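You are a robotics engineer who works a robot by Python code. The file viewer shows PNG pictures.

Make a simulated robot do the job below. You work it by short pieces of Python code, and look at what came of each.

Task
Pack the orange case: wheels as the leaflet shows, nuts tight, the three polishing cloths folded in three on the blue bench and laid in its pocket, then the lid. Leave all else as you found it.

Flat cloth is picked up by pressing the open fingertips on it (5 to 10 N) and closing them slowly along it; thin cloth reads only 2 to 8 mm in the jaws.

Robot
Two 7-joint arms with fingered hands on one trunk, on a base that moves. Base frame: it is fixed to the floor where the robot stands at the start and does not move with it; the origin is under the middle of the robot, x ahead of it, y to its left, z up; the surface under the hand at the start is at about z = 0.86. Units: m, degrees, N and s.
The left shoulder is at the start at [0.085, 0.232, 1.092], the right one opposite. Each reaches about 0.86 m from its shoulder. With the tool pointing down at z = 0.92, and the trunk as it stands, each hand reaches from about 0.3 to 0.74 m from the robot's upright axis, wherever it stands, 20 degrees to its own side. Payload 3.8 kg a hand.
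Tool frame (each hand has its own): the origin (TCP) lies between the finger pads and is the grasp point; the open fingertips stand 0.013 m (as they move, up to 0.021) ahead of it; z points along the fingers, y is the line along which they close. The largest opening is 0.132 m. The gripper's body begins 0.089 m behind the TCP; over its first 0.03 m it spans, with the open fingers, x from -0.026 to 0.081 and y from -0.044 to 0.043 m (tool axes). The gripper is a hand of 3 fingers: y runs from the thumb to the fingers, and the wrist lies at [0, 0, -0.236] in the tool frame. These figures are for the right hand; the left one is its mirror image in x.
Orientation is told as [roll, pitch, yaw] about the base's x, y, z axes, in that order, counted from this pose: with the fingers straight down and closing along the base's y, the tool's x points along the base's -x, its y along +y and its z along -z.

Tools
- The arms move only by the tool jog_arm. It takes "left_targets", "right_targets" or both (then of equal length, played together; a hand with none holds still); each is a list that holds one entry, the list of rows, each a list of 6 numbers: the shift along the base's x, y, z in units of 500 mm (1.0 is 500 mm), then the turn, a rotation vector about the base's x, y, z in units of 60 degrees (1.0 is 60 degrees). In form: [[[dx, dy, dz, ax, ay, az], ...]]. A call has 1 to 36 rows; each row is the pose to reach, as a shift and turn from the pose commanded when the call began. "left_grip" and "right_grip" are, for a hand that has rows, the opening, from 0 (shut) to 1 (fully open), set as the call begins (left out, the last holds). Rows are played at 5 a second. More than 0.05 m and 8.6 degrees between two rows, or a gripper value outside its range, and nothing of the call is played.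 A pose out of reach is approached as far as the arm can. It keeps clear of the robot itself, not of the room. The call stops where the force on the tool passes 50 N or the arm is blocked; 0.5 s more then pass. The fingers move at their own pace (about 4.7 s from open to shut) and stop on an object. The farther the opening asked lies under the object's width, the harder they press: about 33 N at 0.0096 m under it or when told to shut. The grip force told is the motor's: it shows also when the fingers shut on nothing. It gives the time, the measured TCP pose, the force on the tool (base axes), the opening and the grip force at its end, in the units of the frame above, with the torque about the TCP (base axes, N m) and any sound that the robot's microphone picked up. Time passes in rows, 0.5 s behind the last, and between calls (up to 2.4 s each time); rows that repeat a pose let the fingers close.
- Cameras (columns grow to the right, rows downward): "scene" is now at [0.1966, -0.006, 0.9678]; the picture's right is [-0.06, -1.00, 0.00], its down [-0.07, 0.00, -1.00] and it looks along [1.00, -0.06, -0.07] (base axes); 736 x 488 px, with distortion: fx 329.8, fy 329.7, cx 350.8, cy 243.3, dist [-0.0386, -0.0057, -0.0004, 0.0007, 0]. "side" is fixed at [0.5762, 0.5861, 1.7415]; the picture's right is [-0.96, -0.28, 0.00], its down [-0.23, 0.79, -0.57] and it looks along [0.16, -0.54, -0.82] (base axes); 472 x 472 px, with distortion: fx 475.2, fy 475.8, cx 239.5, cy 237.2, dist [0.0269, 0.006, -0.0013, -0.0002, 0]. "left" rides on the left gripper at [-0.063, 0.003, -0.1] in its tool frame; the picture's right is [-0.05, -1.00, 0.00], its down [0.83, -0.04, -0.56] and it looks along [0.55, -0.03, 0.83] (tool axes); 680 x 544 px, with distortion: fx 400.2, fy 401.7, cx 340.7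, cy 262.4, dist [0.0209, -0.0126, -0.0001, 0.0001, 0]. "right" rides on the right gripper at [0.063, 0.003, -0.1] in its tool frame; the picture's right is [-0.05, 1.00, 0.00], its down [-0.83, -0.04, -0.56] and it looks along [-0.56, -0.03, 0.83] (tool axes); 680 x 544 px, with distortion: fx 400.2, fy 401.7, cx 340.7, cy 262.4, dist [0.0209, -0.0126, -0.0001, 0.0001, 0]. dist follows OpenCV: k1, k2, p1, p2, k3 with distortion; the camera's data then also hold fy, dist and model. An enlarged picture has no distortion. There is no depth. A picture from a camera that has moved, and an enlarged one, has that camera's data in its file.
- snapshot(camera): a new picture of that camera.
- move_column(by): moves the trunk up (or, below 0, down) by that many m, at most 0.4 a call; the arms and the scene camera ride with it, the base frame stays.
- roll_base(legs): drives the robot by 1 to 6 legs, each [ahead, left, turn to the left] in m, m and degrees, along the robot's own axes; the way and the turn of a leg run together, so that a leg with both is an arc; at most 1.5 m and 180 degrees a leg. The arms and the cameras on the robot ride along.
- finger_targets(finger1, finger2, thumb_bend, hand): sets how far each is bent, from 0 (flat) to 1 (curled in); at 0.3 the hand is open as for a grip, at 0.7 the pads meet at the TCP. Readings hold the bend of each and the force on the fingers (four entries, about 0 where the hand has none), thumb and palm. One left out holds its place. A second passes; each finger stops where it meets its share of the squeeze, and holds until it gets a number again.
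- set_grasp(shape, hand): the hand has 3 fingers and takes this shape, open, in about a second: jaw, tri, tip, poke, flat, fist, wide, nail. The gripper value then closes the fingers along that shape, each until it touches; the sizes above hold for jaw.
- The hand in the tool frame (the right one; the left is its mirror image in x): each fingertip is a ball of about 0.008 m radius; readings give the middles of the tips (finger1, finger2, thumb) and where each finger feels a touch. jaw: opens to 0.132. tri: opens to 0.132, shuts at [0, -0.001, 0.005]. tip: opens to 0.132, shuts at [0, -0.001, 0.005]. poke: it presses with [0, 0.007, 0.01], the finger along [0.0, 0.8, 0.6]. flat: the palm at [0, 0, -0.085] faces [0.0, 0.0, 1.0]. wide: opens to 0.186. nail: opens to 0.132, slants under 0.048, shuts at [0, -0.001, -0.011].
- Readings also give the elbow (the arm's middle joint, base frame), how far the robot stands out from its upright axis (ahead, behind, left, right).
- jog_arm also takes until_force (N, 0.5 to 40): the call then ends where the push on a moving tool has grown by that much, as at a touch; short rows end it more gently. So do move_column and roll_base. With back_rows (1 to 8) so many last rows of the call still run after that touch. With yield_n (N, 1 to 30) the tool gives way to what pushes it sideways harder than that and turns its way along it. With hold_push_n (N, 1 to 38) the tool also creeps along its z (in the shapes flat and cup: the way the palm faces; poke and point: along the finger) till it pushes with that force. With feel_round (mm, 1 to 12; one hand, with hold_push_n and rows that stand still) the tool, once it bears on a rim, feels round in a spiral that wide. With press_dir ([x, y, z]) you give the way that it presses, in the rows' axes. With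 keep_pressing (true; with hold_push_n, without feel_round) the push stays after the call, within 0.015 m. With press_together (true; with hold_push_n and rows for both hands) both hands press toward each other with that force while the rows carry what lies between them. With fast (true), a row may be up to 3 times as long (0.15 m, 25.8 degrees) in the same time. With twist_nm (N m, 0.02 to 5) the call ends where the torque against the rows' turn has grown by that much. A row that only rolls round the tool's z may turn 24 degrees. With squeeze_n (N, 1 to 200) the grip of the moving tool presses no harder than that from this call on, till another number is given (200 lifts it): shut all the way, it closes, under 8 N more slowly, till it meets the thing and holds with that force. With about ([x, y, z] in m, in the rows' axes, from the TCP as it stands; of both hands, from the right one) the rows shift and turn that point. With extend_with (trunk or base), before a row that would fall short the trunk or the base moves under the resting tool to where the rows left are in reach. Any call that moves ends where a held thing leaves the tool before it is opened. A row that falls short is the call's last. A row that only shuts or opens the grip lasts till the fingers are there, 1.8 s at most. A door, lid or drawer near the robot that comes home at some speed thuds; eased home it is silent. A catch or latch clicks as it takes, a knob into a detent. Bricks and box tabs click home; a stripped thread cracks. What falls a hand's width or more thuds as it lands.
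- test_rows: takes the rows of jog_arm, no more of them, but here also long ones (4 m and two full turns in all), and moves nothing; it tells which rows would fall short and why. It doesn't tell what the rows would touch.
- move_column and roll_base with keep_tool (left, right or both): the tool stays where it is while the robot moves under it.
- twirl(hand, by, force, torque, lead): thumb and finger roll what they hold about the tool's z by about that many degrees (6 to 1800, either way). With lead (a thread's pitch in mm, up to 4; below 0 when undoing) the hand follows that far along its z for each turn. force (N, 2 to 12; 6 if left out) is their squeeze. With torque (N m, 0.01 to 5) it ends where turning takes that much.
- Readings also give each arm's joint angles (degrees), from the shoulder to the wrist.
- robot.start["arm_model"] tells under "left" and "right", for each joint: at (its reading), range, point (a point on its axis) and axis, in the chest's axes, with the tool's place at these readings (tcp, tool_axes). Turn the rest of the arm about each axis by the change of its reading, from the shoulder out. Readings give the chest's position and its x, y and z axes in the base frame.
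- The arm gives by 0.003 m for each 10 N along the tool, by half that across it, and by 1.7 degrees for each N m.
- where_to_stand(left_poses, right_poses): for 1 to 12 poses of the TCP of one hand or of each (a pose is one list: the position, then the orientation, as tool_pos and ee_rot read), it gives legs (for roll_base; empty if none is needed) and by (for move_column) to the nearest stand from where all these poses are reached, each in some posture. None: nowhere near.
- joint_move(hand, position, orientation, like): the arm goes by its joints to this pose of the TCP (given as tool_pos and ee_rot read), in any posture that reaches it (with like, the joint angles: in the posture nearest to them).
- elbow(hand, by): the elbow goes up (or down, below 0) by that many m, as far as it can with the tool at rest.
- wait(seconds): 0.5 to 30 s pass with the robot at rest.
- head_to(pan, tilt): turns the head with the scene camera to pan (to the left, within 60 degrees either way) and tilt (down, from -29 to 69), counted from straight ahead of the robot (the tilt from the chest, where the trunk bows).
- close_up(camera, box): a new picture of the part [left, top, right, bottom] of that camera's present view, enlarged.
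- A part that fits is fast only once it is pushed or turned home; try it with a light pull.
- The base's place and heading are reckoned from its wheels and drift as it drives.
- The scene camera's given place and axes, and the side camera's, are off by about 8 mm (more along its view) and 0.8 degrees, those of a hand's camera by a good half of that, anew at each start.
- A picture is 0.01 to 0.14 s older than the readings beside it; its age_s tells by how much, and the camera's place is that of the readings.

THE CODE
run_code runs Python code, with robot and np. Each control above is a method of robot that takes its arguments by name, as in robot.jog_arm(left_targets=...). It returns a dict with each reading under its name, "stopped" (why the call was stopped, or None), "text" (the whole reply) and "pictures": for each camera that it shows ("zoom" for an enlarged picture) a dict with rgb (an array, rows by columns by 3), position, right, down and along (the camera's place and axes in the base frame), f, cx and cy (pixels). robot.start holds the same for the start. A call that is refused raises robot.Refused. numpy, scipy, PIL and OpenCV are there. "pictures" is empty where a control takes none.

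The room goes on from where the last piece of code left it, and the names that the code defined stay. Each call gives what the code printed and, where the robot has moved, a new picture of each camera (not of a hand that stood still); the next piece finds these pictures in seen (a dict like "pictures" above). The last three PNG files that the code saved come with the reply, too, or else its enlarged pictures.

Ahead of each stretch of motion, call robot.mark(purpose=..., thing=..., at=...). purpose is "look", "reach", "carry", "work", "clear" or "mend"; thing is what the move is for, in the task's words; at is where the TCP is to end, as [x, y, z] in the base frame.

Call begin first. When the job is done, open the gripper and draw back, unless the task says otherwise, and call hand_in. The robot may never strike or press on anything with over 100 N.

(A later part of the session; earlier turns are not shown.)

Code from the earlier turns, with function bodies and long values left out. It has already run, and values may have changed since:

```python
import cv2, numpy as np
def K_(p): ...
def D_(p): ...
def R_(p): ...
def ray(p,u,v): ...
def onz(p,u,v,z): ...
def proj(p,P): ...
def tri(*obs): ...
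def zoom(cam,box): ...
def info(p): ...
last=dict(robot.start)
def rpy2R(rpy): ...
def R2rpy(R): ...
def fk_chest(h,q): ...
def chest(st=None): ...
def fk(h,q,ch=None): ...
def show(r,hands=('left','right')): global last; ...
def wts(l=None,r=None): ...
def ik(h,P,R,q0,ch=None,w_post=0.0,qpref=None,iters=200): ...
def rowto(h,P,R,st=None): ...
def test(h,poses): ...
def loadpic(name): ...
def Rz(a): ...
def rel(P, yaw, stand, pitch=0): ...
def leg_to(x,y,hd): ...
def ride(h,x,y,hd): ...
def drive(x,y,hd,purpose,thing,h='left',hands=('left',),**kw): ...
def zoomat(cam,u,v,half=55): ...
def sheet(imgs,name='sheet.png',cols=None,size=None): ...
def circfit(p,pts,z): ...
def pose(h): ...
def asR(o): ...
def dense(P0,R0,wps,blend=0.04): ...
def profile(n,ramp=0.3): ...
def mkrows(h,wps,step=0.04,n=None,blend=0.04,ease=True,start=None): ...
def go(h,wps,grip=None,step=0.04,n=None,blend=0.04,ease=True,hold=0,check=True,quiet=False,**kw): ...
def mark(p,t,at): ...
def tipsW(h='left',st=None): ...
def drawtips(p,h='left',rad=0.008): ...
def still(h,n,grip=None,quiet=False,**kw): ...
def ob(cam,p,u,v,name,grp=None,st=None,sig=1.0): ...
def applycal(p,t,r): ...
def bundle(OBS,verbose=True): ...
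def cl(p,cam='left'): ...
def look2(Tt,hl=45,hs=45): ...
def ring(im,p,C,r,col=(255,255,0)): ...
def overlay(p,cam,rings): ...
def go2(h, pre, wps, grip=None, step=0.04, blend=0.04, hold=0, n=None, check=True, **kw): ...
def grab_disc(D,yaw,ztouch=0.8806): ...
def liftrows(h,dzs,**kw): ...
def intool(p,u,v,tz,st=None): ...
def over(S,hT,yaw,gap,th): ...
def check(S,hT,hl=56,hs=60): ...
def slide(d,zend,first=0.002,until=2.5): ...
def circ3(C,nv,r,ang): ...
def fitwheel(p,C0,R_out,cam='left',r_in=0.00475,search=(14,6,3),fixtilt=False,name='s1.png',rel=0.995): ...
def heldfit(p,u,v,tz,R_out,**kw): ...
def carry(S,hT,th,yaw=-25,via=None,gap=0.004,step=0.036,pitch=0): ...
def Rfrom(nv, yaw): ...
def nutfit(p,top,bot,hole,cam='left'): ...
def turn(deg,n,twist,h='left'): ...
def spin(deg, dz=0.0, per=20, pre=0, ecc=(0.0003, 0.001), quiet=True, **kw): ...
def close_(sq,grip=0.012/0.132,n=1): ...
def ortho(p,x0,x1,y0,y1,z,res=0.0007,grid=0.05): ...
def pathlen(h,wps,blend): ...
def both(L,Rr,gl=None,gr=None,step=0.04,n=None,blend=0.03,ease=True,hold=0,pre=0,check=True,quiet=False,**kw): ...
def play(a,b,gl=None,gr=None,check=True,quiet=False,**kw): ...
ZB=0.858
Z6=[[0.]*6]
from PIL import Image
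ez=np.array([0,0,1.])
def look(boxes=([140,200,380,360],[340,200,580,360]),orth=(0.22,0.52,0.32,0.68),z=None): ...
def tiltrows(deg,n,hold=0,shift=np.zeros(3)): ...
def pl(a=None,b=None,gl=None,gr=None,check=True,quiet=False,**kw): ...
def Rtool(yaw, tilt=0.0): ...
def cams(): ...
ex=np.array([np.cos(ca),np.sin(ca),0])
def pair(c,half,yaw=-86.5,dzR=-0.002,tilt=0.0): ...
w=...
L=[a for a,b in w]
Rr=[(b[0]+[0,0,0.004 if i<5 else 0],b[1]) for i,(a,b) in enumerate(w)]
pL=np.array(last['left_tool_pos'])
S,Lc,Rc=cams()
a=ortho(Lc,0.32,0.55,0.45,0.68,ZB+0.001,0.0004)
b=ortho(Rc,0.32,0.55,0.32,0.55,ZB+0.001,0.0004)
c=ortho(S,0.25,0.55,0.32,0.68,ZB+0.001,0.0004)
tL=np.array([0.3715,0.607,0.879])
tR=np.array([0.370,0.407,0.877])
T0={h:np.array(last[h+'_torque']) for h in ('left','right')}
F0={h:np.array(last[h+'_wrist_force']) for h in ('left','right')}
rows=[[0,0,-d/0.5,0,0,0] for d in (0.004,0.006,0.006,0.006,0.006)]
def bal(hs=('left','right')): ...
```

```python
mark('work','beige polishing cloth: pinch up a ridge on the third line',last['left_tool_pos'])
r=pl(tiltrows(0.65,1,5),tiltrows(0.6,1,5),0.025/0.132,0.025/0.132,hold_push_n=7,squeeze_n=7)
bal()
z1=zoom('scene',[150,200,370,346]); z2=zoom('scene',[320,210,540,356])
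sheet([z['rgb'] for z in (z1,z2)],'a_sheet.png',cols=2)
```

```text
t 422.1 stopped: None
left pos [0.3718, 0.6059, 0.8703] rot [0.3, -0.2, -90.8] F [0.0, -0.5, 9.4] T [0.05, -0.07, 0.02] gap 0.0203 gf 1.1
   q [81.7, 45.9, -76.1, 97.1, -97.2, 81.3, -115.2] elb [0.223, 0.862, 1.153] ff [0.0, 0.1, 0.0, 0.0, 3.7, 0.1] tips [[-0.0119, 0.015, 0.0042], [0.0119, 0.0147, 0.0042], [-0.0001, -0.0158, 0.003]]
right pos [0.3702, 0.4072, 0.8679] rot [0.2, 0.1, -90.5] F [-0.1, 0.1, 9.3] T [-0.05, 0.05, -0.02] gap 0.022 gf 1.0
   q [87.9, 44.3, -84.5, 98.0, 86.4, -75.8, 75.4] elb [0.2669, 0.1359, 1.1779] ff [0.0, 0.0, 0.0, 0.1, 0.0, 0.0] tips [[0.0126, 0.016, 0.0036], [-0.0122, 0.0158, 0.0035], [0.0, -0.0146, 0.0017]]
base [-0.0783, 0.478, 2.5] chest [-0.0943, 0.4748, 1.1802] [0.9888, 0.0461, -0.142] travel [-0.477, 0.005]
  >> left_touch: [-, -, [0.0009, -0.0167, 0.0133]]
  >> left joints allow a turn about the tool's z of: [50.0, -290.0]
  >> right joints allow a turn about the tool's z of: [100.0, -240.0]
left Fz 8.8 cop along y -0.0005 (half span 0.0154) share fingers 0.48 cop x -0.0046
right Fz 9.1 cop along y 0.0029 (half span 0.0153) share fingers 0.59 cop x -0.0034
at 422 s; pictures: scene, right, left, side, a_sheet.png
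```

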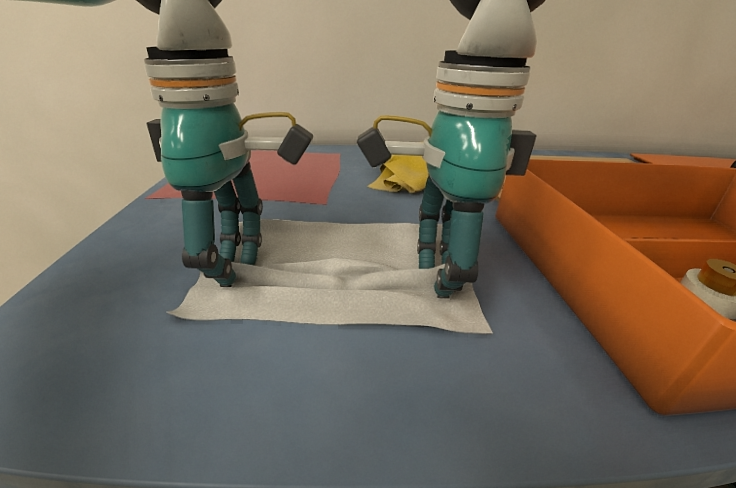

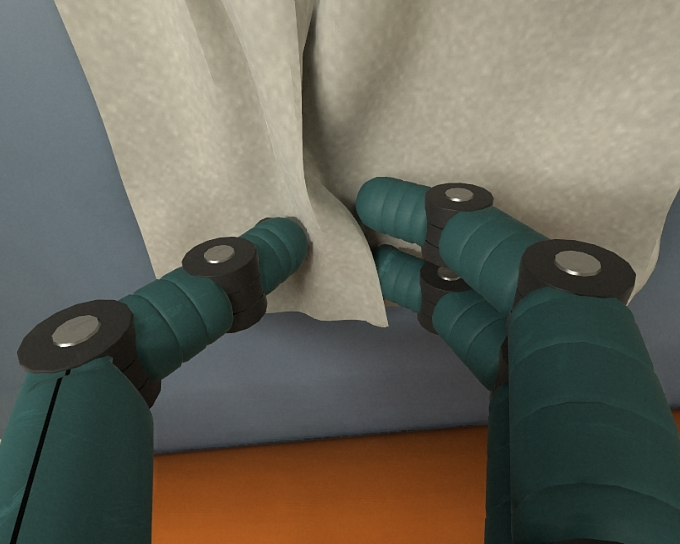

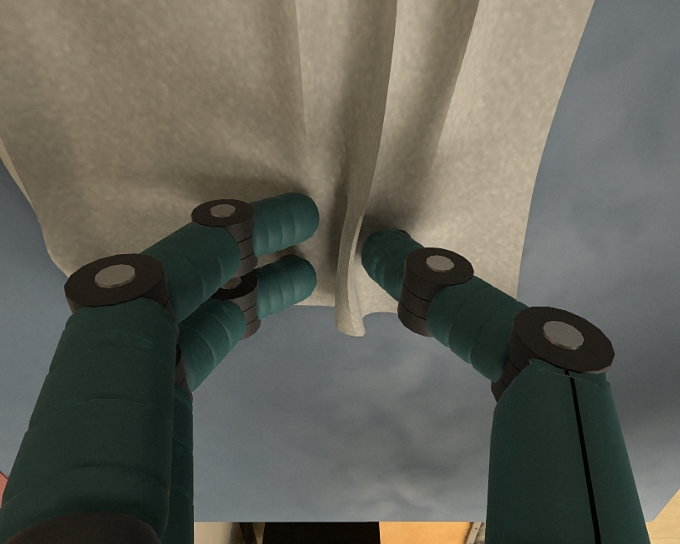

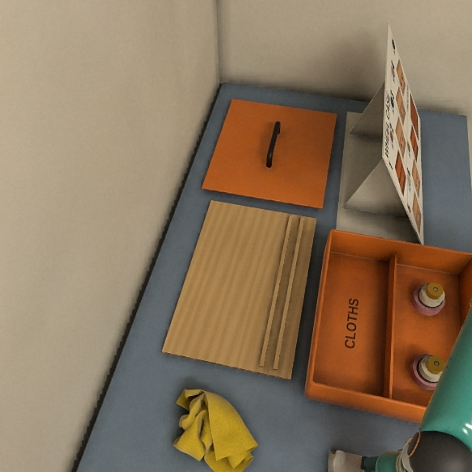

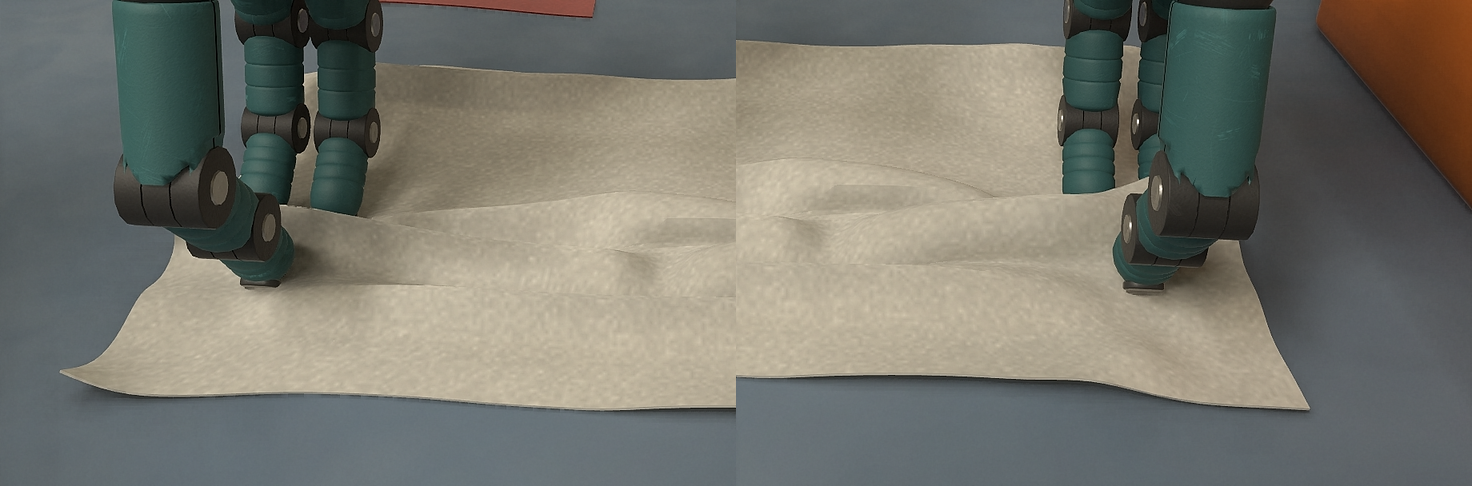

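```python
r=pl(Z6*6,Z6*6,0,0,hold_push_n=6,squeeze_n=7)
z3=zoom('right',[220,110,460,302]); z4=zoom('left',[240,120,480,312])
sheet([z['rgb'] for z in (z4,z3)],'a_sheet.png',cols=2)
```

```text
t 423.8 stopped: None
left pos [0.3718, 0.6061, 0.8697] rot [0.2, -0.2, -90.7] F [0.5, -0.9, 5.4] T [0.09, -0.1, 0.02] gap 0.0095 gf 7.0
   q [81.7, 45.9, -76.2, 97.2, -97.2, 81.4, -115.2] elb [0.223, 0.862, 1.153] ff [0.1, 0.0, 0.0, 0.1, 0.0, 0.1] tips [[-0.0115, 0.0078, 0.0033], [0.0123, 0.0075, 0.0037], [0.0001, -0.0092, 0.0013]]
right pos [0.3704, 0.4073, 0.8678] rot [0.2, 0.0, -90.6] F [0.3, 0.0, 6.5] T [-0.05, -0.01, -0.01] gap 0.007 gf 7.1
   q [88.0, 44.3, -84.4, 98.1, 86.3, -75.9, 75.6] elb [0.2669, 0.1359, 1.1779] ff [0.0, 0.1, 0.0, 0.1, 0.1, 0.1] tips [[0.0115, 0.0081, 0.0038], [-0.0118, 0.0092, 0.0037], [-0.0002, -0.0086, 0.0021]]
base [-0.0783, 0.478, 2.5] chest [-0.0938, 0.4749, 1.1802] [0.9887, 0.0461, -0.1429] travel [-0.477, 0.005]
  >> left joints allow a turn about the tool's z of: [50.0, -290.0]
  >> right joints allow a turn about the tool's z of: [100.0, -240.0]
at 424 s; pictures: scene, right, left, side, a_sheet.png
```

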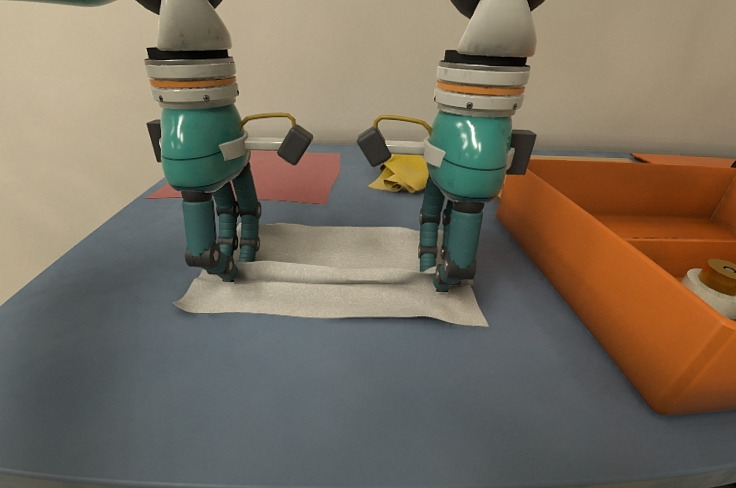

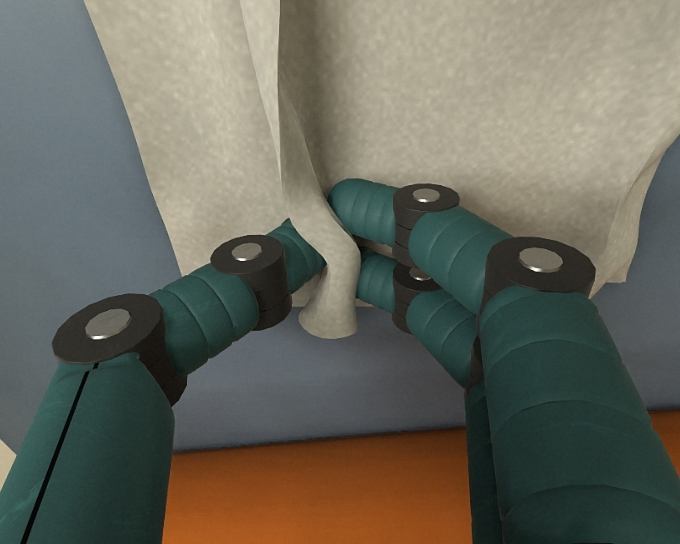

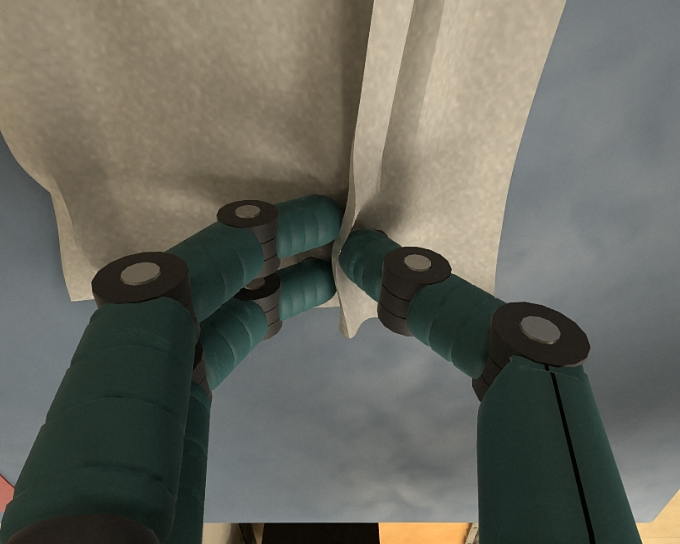

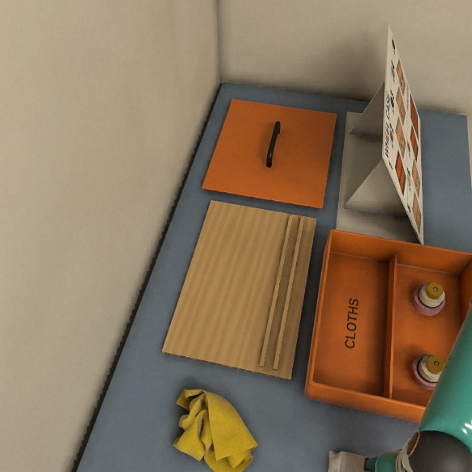

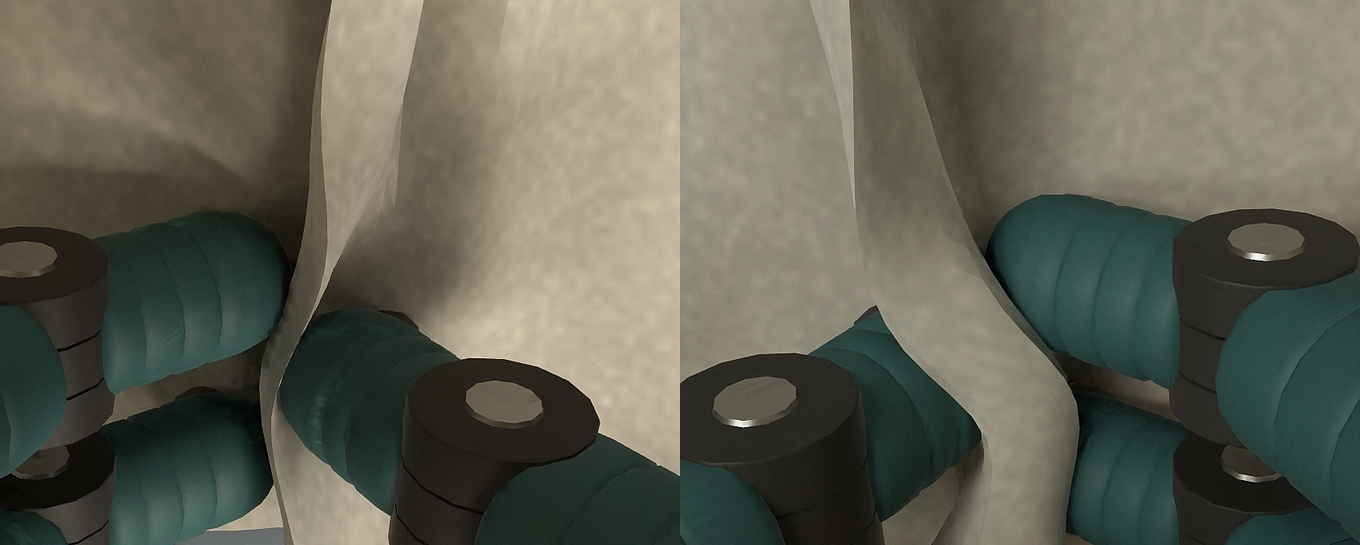

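```python
w=[pair([0.371,0.507,0.885],0.0995,-90.5),pair([0.372,0.507,0.97],0.0995,-89),pair([0.40,0.507,1.045],0.0995,-87),pair([0.455,0.508,1.06],0.0995,-86.5)]
L=[a for a,b in w]; Rr=[b for a,b in w]
mark('work','beige polishing cloth: lift it to fold it in three',L[-1][0])
r=both(L,Rr,gl=0,gr=0,step=0.025,blend=0.03,squeeze_n=12)
```

```text
t 426.9 stopped: None
left pos [0.4482, 0.6079, 1.0571] rot [-0.4, 0.2, -86.2] F [-0.3, -0.5, 0.2] T [0.07, -0.05, 0.01] gap 0.0065 gf 11.4
   q [99.9, 42.7, -68.2, 74.4, -83.7, 99.0, -125.2] elb [0.242, 0.8171, 1.2461] ff [0.0, 0.0, 0.0, 0.0, 0.0, 0.0] tips [[-0.0121, 0.0058, 0.0029], [0.0124, 0.0064, 0.0029], [0.0003, -0.0072, 0.0012]]
right pos [0.4606, 0.408, 1.0545] rot [-0.2, 0.0, -86.8] F [-0.1, 0.1, 0.3] T [-0.01, -0.02, -0.02] gap 0.0022 gf 12.3
   q [103.9, 41.4, -75.1, 72.5, 100.6, -94.7, 52.9] elb [0.2718, 0.178, 1.2621] ff [0.1, 0.0, 0.0, 0.0, 0.0, 0.1] tips [[0.0117, 0.0076, 0.0039], [-0.0111, 0.0071, 0.0041], [0.0009, -0.0055, 0.0028]]
base [-0.0783, 0.478, 2.5] chest [-0.0926, 0.4749, 1.1797] [0.9881, 0.046, -0.1468] travel [-0.477, 0.005]
  >> left joints allow a turn about the tool's z of: [40.0, -300.0]
  >> right joints allow a turn about the tool's z of: [120.0, -220.0]
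at 427 s; pictures: scene, right, left, side
```

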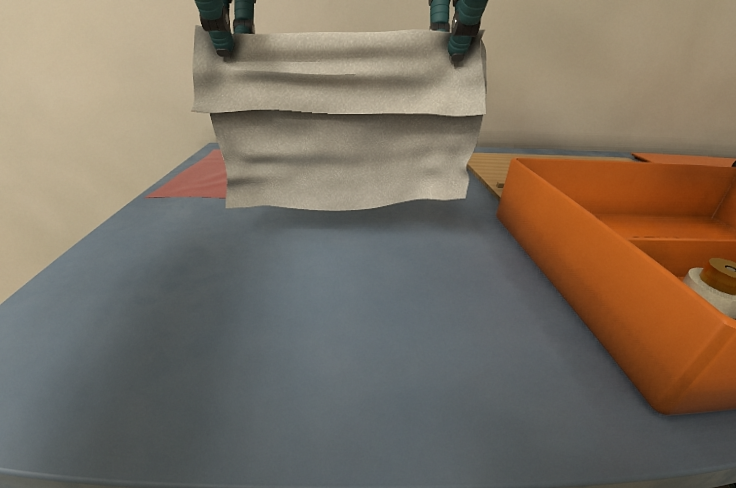

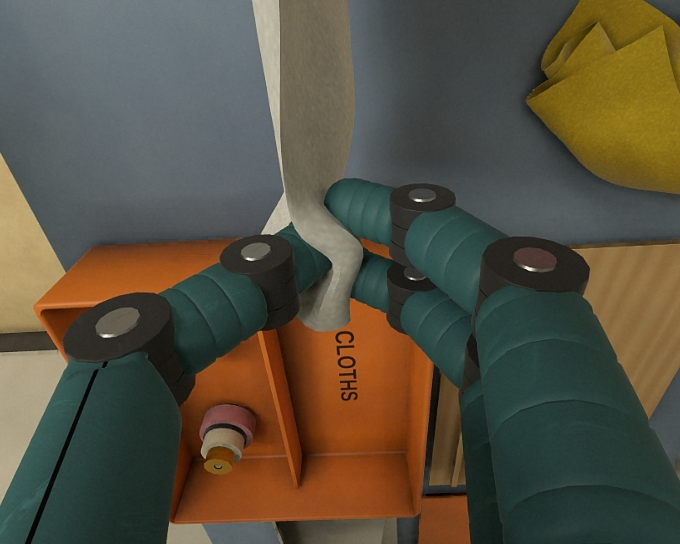

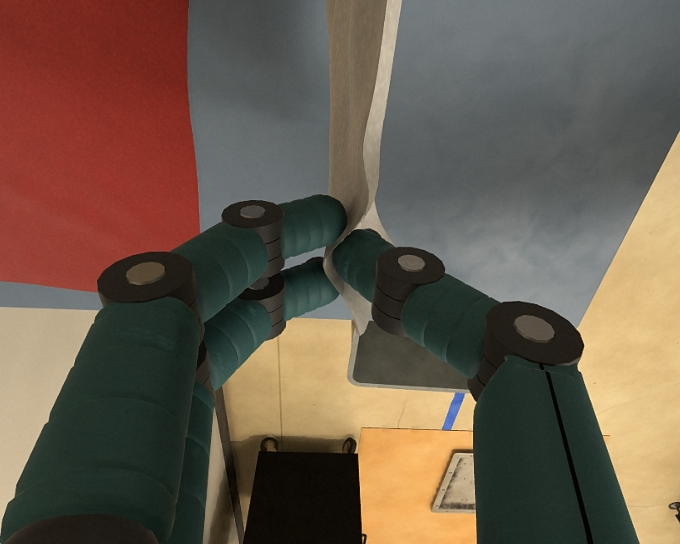

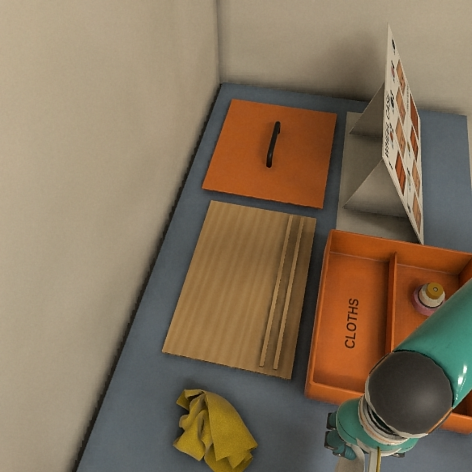

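```python
S,Lc,Rc=cams()
def rayof(p,u,v):
    o=np.array(p['position']); q=onz(p,u,v,o[2]-0.1); 
    q2=onz(p,u,v,o[2]+0.1)
    d=q-o
    if d@np.array(p['along'])<0: d=q2-o
    return o,d/np.linalg.norm(d)
def onplane(p,u,v,pt,n):
    o,d=rayof(p,u,v); t=(np.array(pt)-o)@n/(d@n); return o+t*d
mid=(np.array(last['left_tool_pos'])+np.array(last['right_tool_pos']))/2
for nm,(a,b) in {'flap':((193,110),(485,113)),'long':((226,208),(466,198)),'top':((196,26),(484,30))}.items():
    for dx in (-0.02,0,0.02):
        A=onplane(S,*a,mid+ex*dx,ex); B=onplane(S,*b,mid+ex*dx,ex)
        print(nm,dx,np.round(A,3),np.round(B,3),'w %.3f'%np.linalg.norm(A-B))
print(onplane(S,340,210,mid,ex),onplane(S,340,113,mid,ex),onplane(S,340,33,mid,ex))
z1=zoom('scene',[180,10,500,223]); Image.fromarray(z1['rgb']).save('a_sheet.png')
```

```text
flap -0.02 [0.426 0.642 1.002] [0.443 0.373 1.003] w 0.269
flap 0 [0.446 0.652 0.999] [0.463 0.366 1.   ] w 0.286
flap 0.02 [0.465 0.661 0.996] [0.484 0.359 0.997] w 0.303
long -0.02 [0.427 0.628 0.903] [0.443 0.374 0.917] w 0.255
long 0 [0.446 0.637 0.894] [0.463 0.367 0.909] w 0.271
long 0.02 [0.466 0.646 0.884] [0.483 0.36  0.9  ] w 0.287
top -0.02 [0.427 0.626 1.068] [0.442 0.388 1.069] w 0.238
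top 0 [0.447 0.634 1.069] [0.462 0.382 1.07 ] w 0.253
top 0.02 [0.466 0.643 1.07 ] [0.483 0.376 1.071] w 0.268
[0.4544 0.5087 0.8923] [0.4543 0.5089 0.9971] [0.4543 0.5092 1.0644]
at 429 s; pictures: a_sheet.png
```

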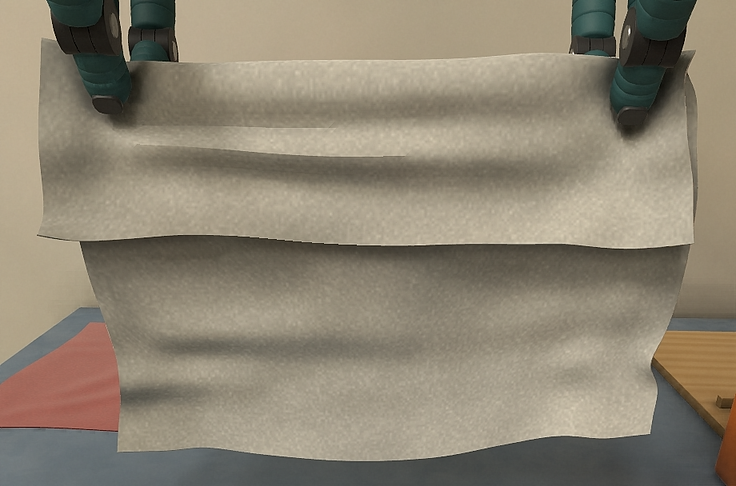

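```python
w=[pair([0.452,0.508,1.028],0.0995,dzR=-0.004),pair([0.415,0.506,1.0],0.0995,dzR=-0.005),pair([0.378,0.504,0.972],0.0995,dzR=-0.005),pair([0.348,0.502,0.947],0.0995,dzR=-0.004)]
L=[a for a,b in w]; Rr=[b for a,b in w]
mark('work','beige polishing cloth: fold it in three (bottom third)',L[-1][0])
r=both(L,Rr,step=0.014,blend=0.02)
S,Lc,Rc=cams()
a=ortho(Lc,0.28,0.50,0.45,0.70,ZB+0.001,0.0004); b=ortho(Rc,0.28,0.50,0.30,0.55,ZB+0.001,0.0004)
sheet([a,b],'a_sheet.png')
```

```text
t 432.3 stopped: None
left pos [0.3421, 0.6011, 0.9462] rot [0.3, 0.0, -86.4] F [-0.1, -0.2, 0.5] T [0.04, -0.04, 0.01] gap 0.0065 gf 11.9
   q [87.1, 50.3, -71.1, 106.8, -90.9, 88.5, -104.5] elb [0.2201, 0.875, 1.191] ff [0.1, 0.0, 0.0, 0.1, 0.0, 0.0] tips [[-0.0121, 0.0058, 0.0029], [0.0124, 0.0064, 0.0029], [0.0003, -0.0072, 0.0012]]
right pos [0.3536, 0.4029, 0.9426] rot [0.1, 0.2, -86.2] F [0.2, 0.2, 0.1] T [-0.04, 0.03, -0.02] gap 0.0022 gf 11.8
   q [93.9, 49.6, -80.2, 105.2, 93.0, -81.6, 73.7] elb [0.2601, 0.1201, 1.22] ff [0.0, 0.0, 0.1, 0.0, 0.0, 0.0] tips [[0.0117, 0.0076, 0.0039], [-0.0111, 0.0071, 0.0041], [0.0009, -0.0055, 0.0028]]
base [-0.0783, 0.478, 2.5] chest [-0.093, 0.4749, 1.18] [0.9883, 0.046, -0.1451] travel [-0.477, 0.005]
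  >> left joints allow a turn about the tool's z of: [60.0, -270.0]
  >> right joints allow a turn about the tool's z of: [100.0, -240.0]
at 432 s; pictures: scene, right, left, side, a_sheet.png
```

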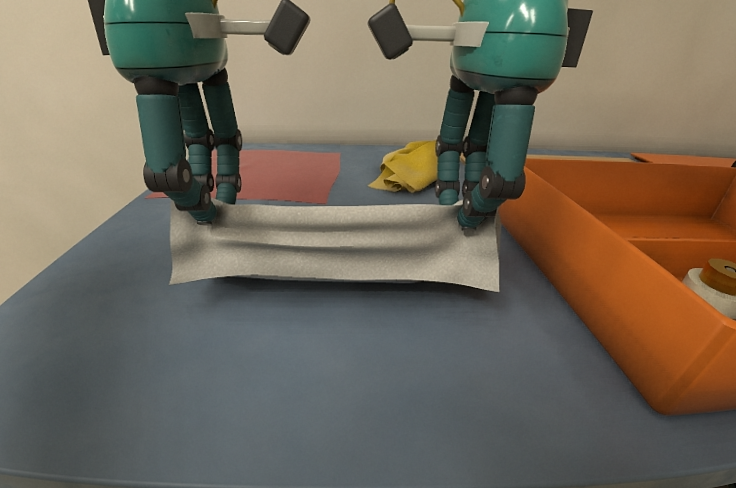

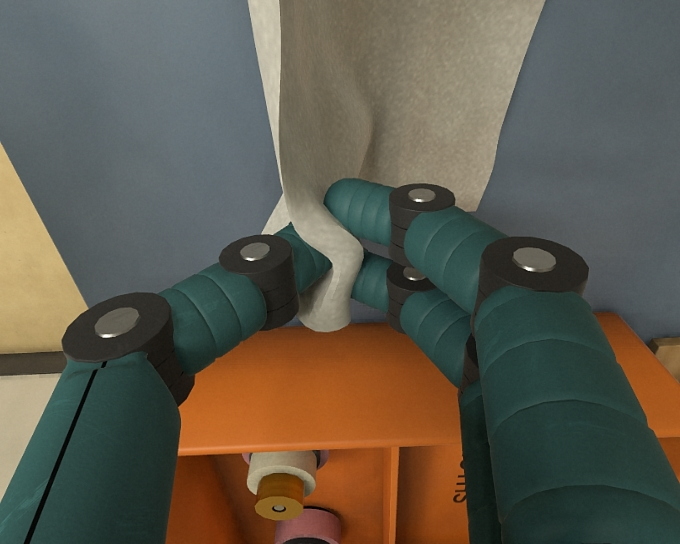

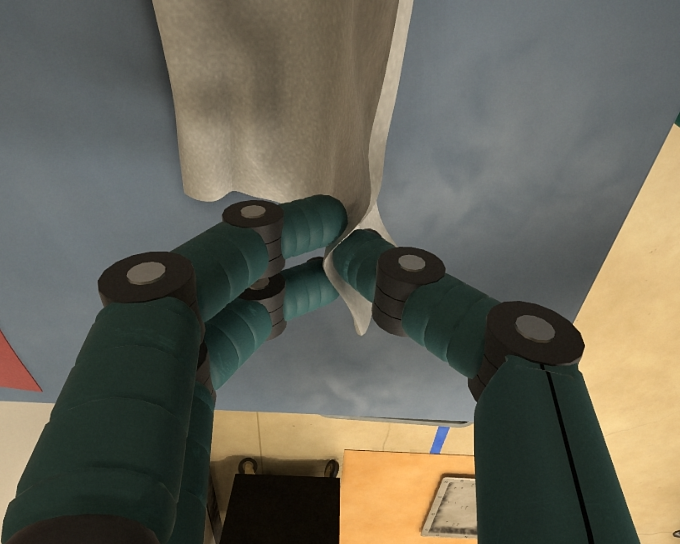

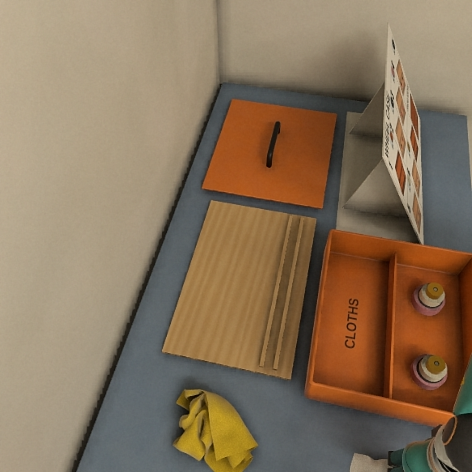

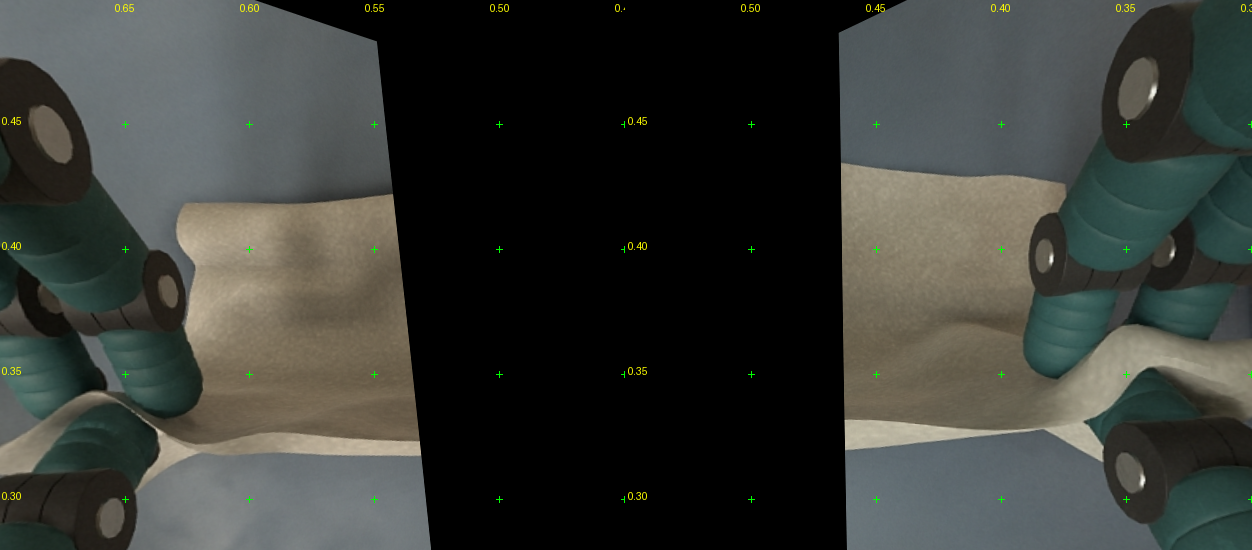

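```python
z4=zoom('left',[120,60,320,220]); z3=zoom('right',[380,60,580,220]); z2=zoom('side',[320,420,400,472]); z5=zoom('left',[110,0,260,120])
sheet([z['rgb'] for z in (z4,z3,z5,z2)],'a_sheet.png',cols=2)
```

```text
at 432 s; pictures: a_sheet.png
```

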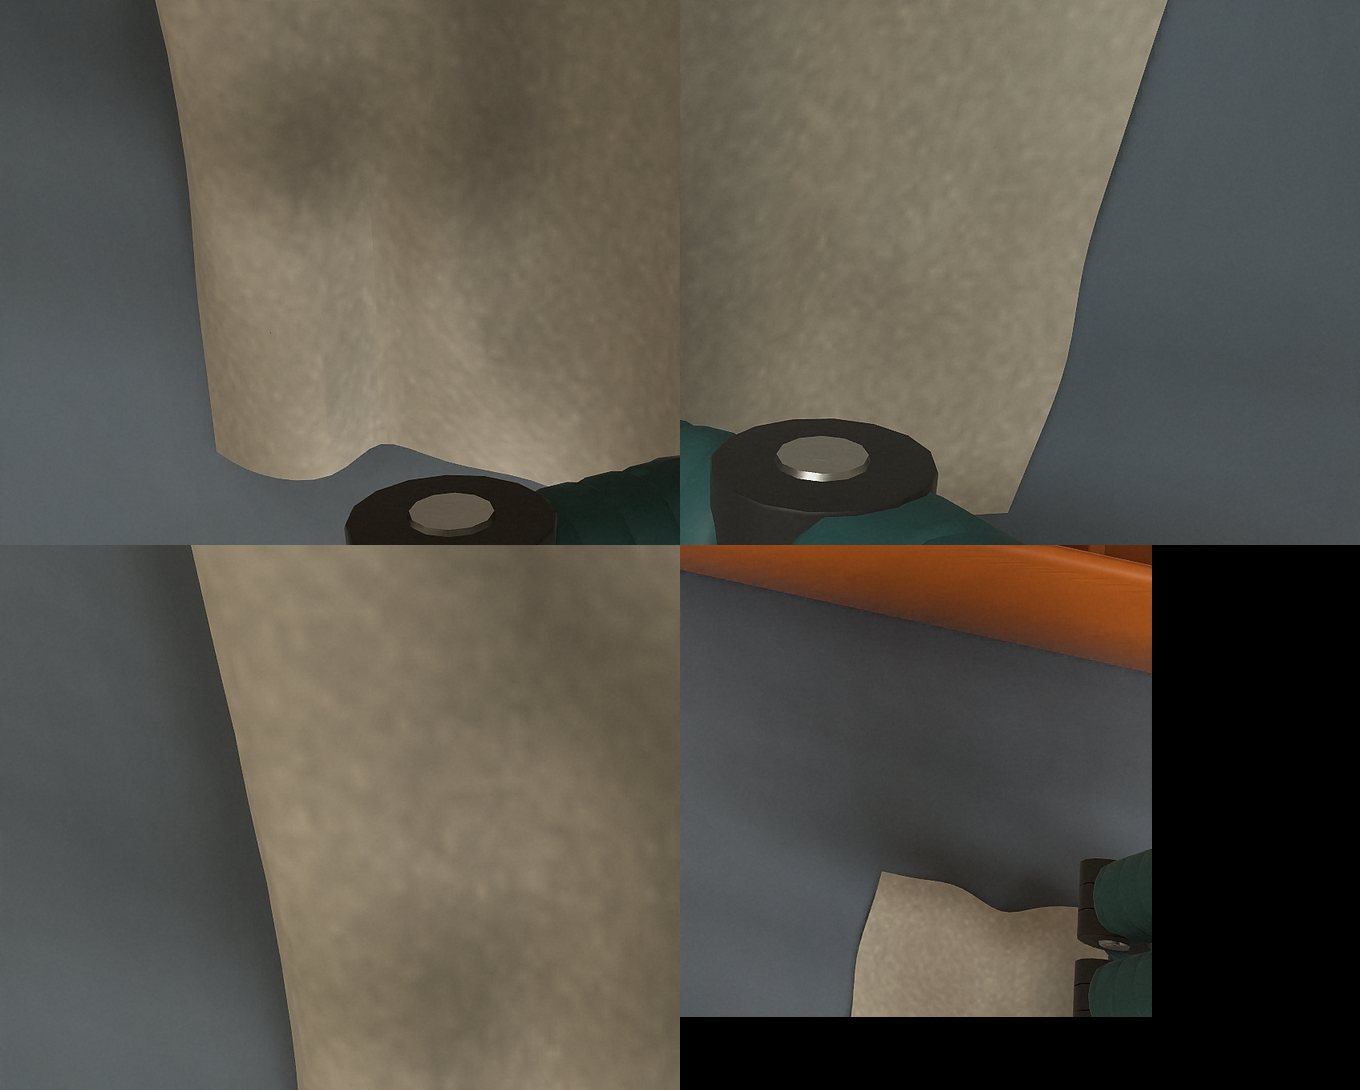

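```python
w=[pair([0.362,0.503,0.936],0.0995,dzR=-0.003,tilt=3),pair([0.385,0.504,0.913],0.0995,dzR=-0.002,tilt=8),pair([0.404,0.505,0.893],0.0995,tilt=12),pair([0.412,0.506,0.882],0.0995,tilt=14)]
L=[a for a,b in w]; Rr=[b for a,b in w]
mark('work','beige polishing cloth: fold it in three (middle and top thirds)',L[-1][0])
r=both(L,Rr,step=0.012,blend=0.02)
p=look(orth=(0.26,0.50,0.32,0.68),z=ZB+0.008)
```

```text
t 435.0 stopped: None
left pos [0.4061, 0.6056, 0.8823] rot [-14.0, -0.2, -86.7] F [0.3, -0.1, 0.3] T [0.02, 0.01, 0.01] gap 0.0065 gf 12.1
   q [84.5, 36.4, -73.7, 70.5, -84.3, 92.0, -128.9] elb [0.2441, 0.811, 1.149] ff [0.0, 0.0, 0.0, 0.1, 0.1, 0.0] tips [[-0.0121, 0.0058, 0.0029], [0.0124, 0.0064, 0.0029], [0.0003, -0.0072, 0.0012]]
right pos [0.4181, 0.4061, 0.8807] rot [-14.0, -0.3, -86.6] F [0.1, 0.1, 0.0] T [-0.04, 0.02, -0.01] gap 0.0022 gf 11.8
   q [89.0, 34.2, -81.0, 67.6, 100.8, -88.4, 49.6] elb [0.28, 0.1909, 1.1659] ff [0.0, 0.0, 0.0, 0.0, 0.0, 0.0] tips [[0.0117, 0.0076, 0.0039], [-0.0111, 0.0071, 0.0041], [0.0004, -0.0058, 0.001]]
base [-0.0783, 0.478, 2.5] chest [-0.093, 0.4749, 1.18] [0.9884, 0.046, -0.1451] travel [-0.477, 0.005]
  >> left joints allow a turn about the tool's z of: [40.0, -300.0]
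  >> right joints allow a turn about the tool's z of: [120.0, -220.0]
at 435 s; pictures: scene, right, left, side, a_sheet.png, a_ortho.png
```

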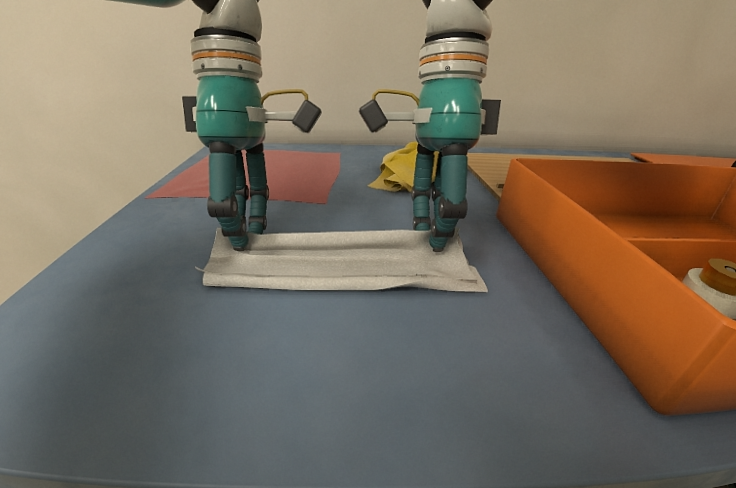

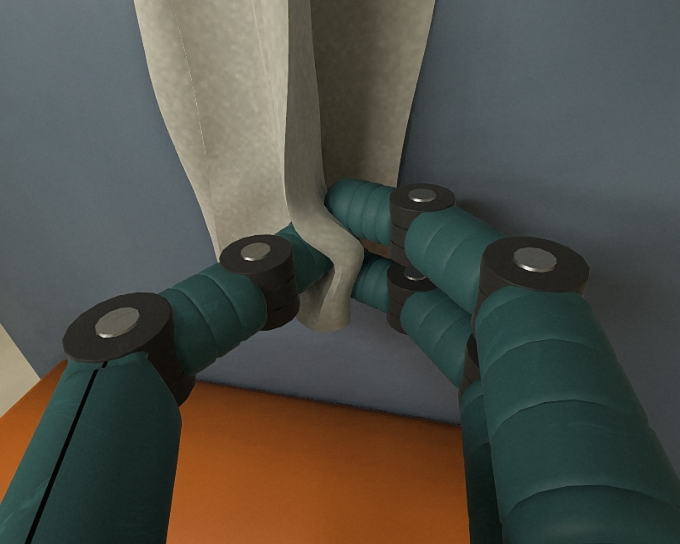

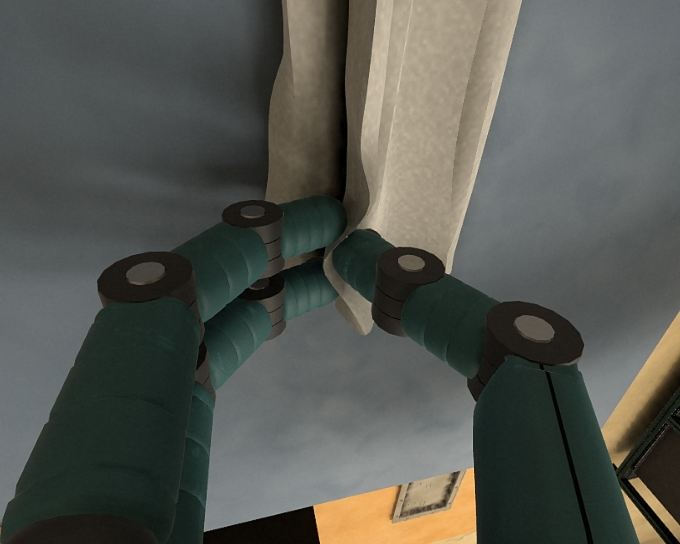

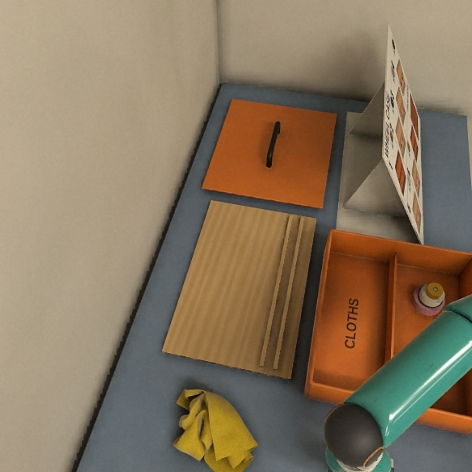

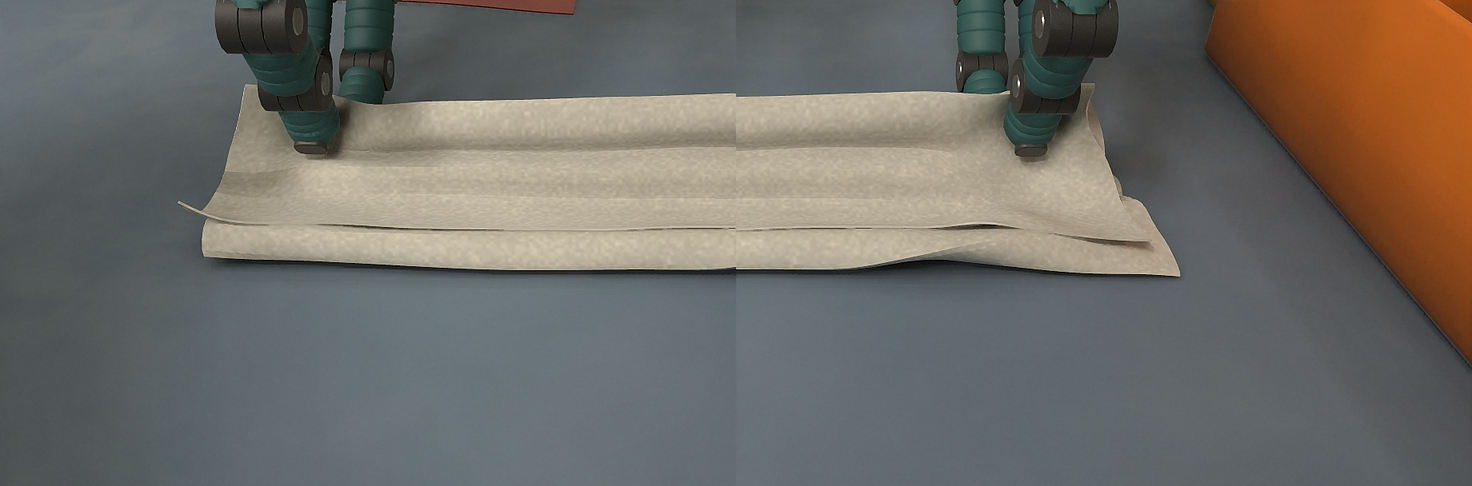

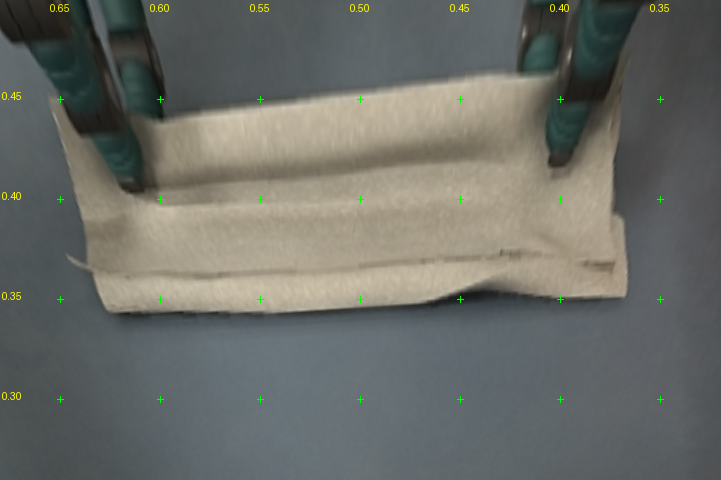

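```python
pL=np.array(last['left_tool_pos'])
mark('clear','beige polishing cloth: let go of the fold',pL+ex*0.036+[0,0,0.012])
offs=[(0,0),(0.001,0),(0.004,0.001),(0.008,0.003),(0.014,0.006),(0.021,0.008),(0.028,0.009),(0.035,0.010)]
rows=[[*((ex*a+ez*b)/0.5),0,0,0] for a,b in offs]
r=pl(rows,rows,0.04/0.132,0.04/0.132)
p=look(orth=(0.26,0.50,0.32,0.68),z=ZB+0.008)
```

```text
t 438.0 stopped: None
left pos [0.4403, 0.6068, 0.8925] rot [-14.3, -0.2, -86.8] F [0.5, 0.0, 0.2] T [0.02, 0.07, 0.01] gap 0.0393 gf 0.1
   q [87.3, 31.3, -73.7, 56.9, -83.9, 94.2, -136.8] elb [0.253, 0.7791, 1.1548] ff [0.1, 0.0, 0.1, 0.0, 0.1, 0.0] tips [[-0.0129, 0.0276, 0.0048], [0.0118, 0.0282, 0.005], [0.0003, -0.0289, 0.0041]]
right pos [0.4537, 0.4083, 0.8907] rot [-13.9, -0.4, -86.6] F [0.1, 0.0, 0.1] T [-0.03, 0.0, -0.01] gap 0.041 gf 0.1
   q [90.9, 28.7, -80.2, 53.4, 100.8, -91.5, 41.5] elb [0.2832, 0.2239, 1.1669] ff [0.0, 0.0, 0.0, 0.1, 0.1, 0.0] tips [[0.0111, 0.0281, 0.0045], [-0.0122, 0.0277, 0.0049], [0.0, -0.0287, 0.0047]]
base [-0.0783, 0.478, 2.5] chest [-0.093, 0.4748, 1.18] [0.9883, 0.046, -0.1451] travel [-0.477, 0.005]
  >> left joints allow a turn about the tool's z of: [30.0, -310.0]
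  >> right joints allow a turn about the tool's z of: [130.0, -210.0]
at 438 s; pictures: scene, right, left, side, a_sheet.png, a_ortho.png
```

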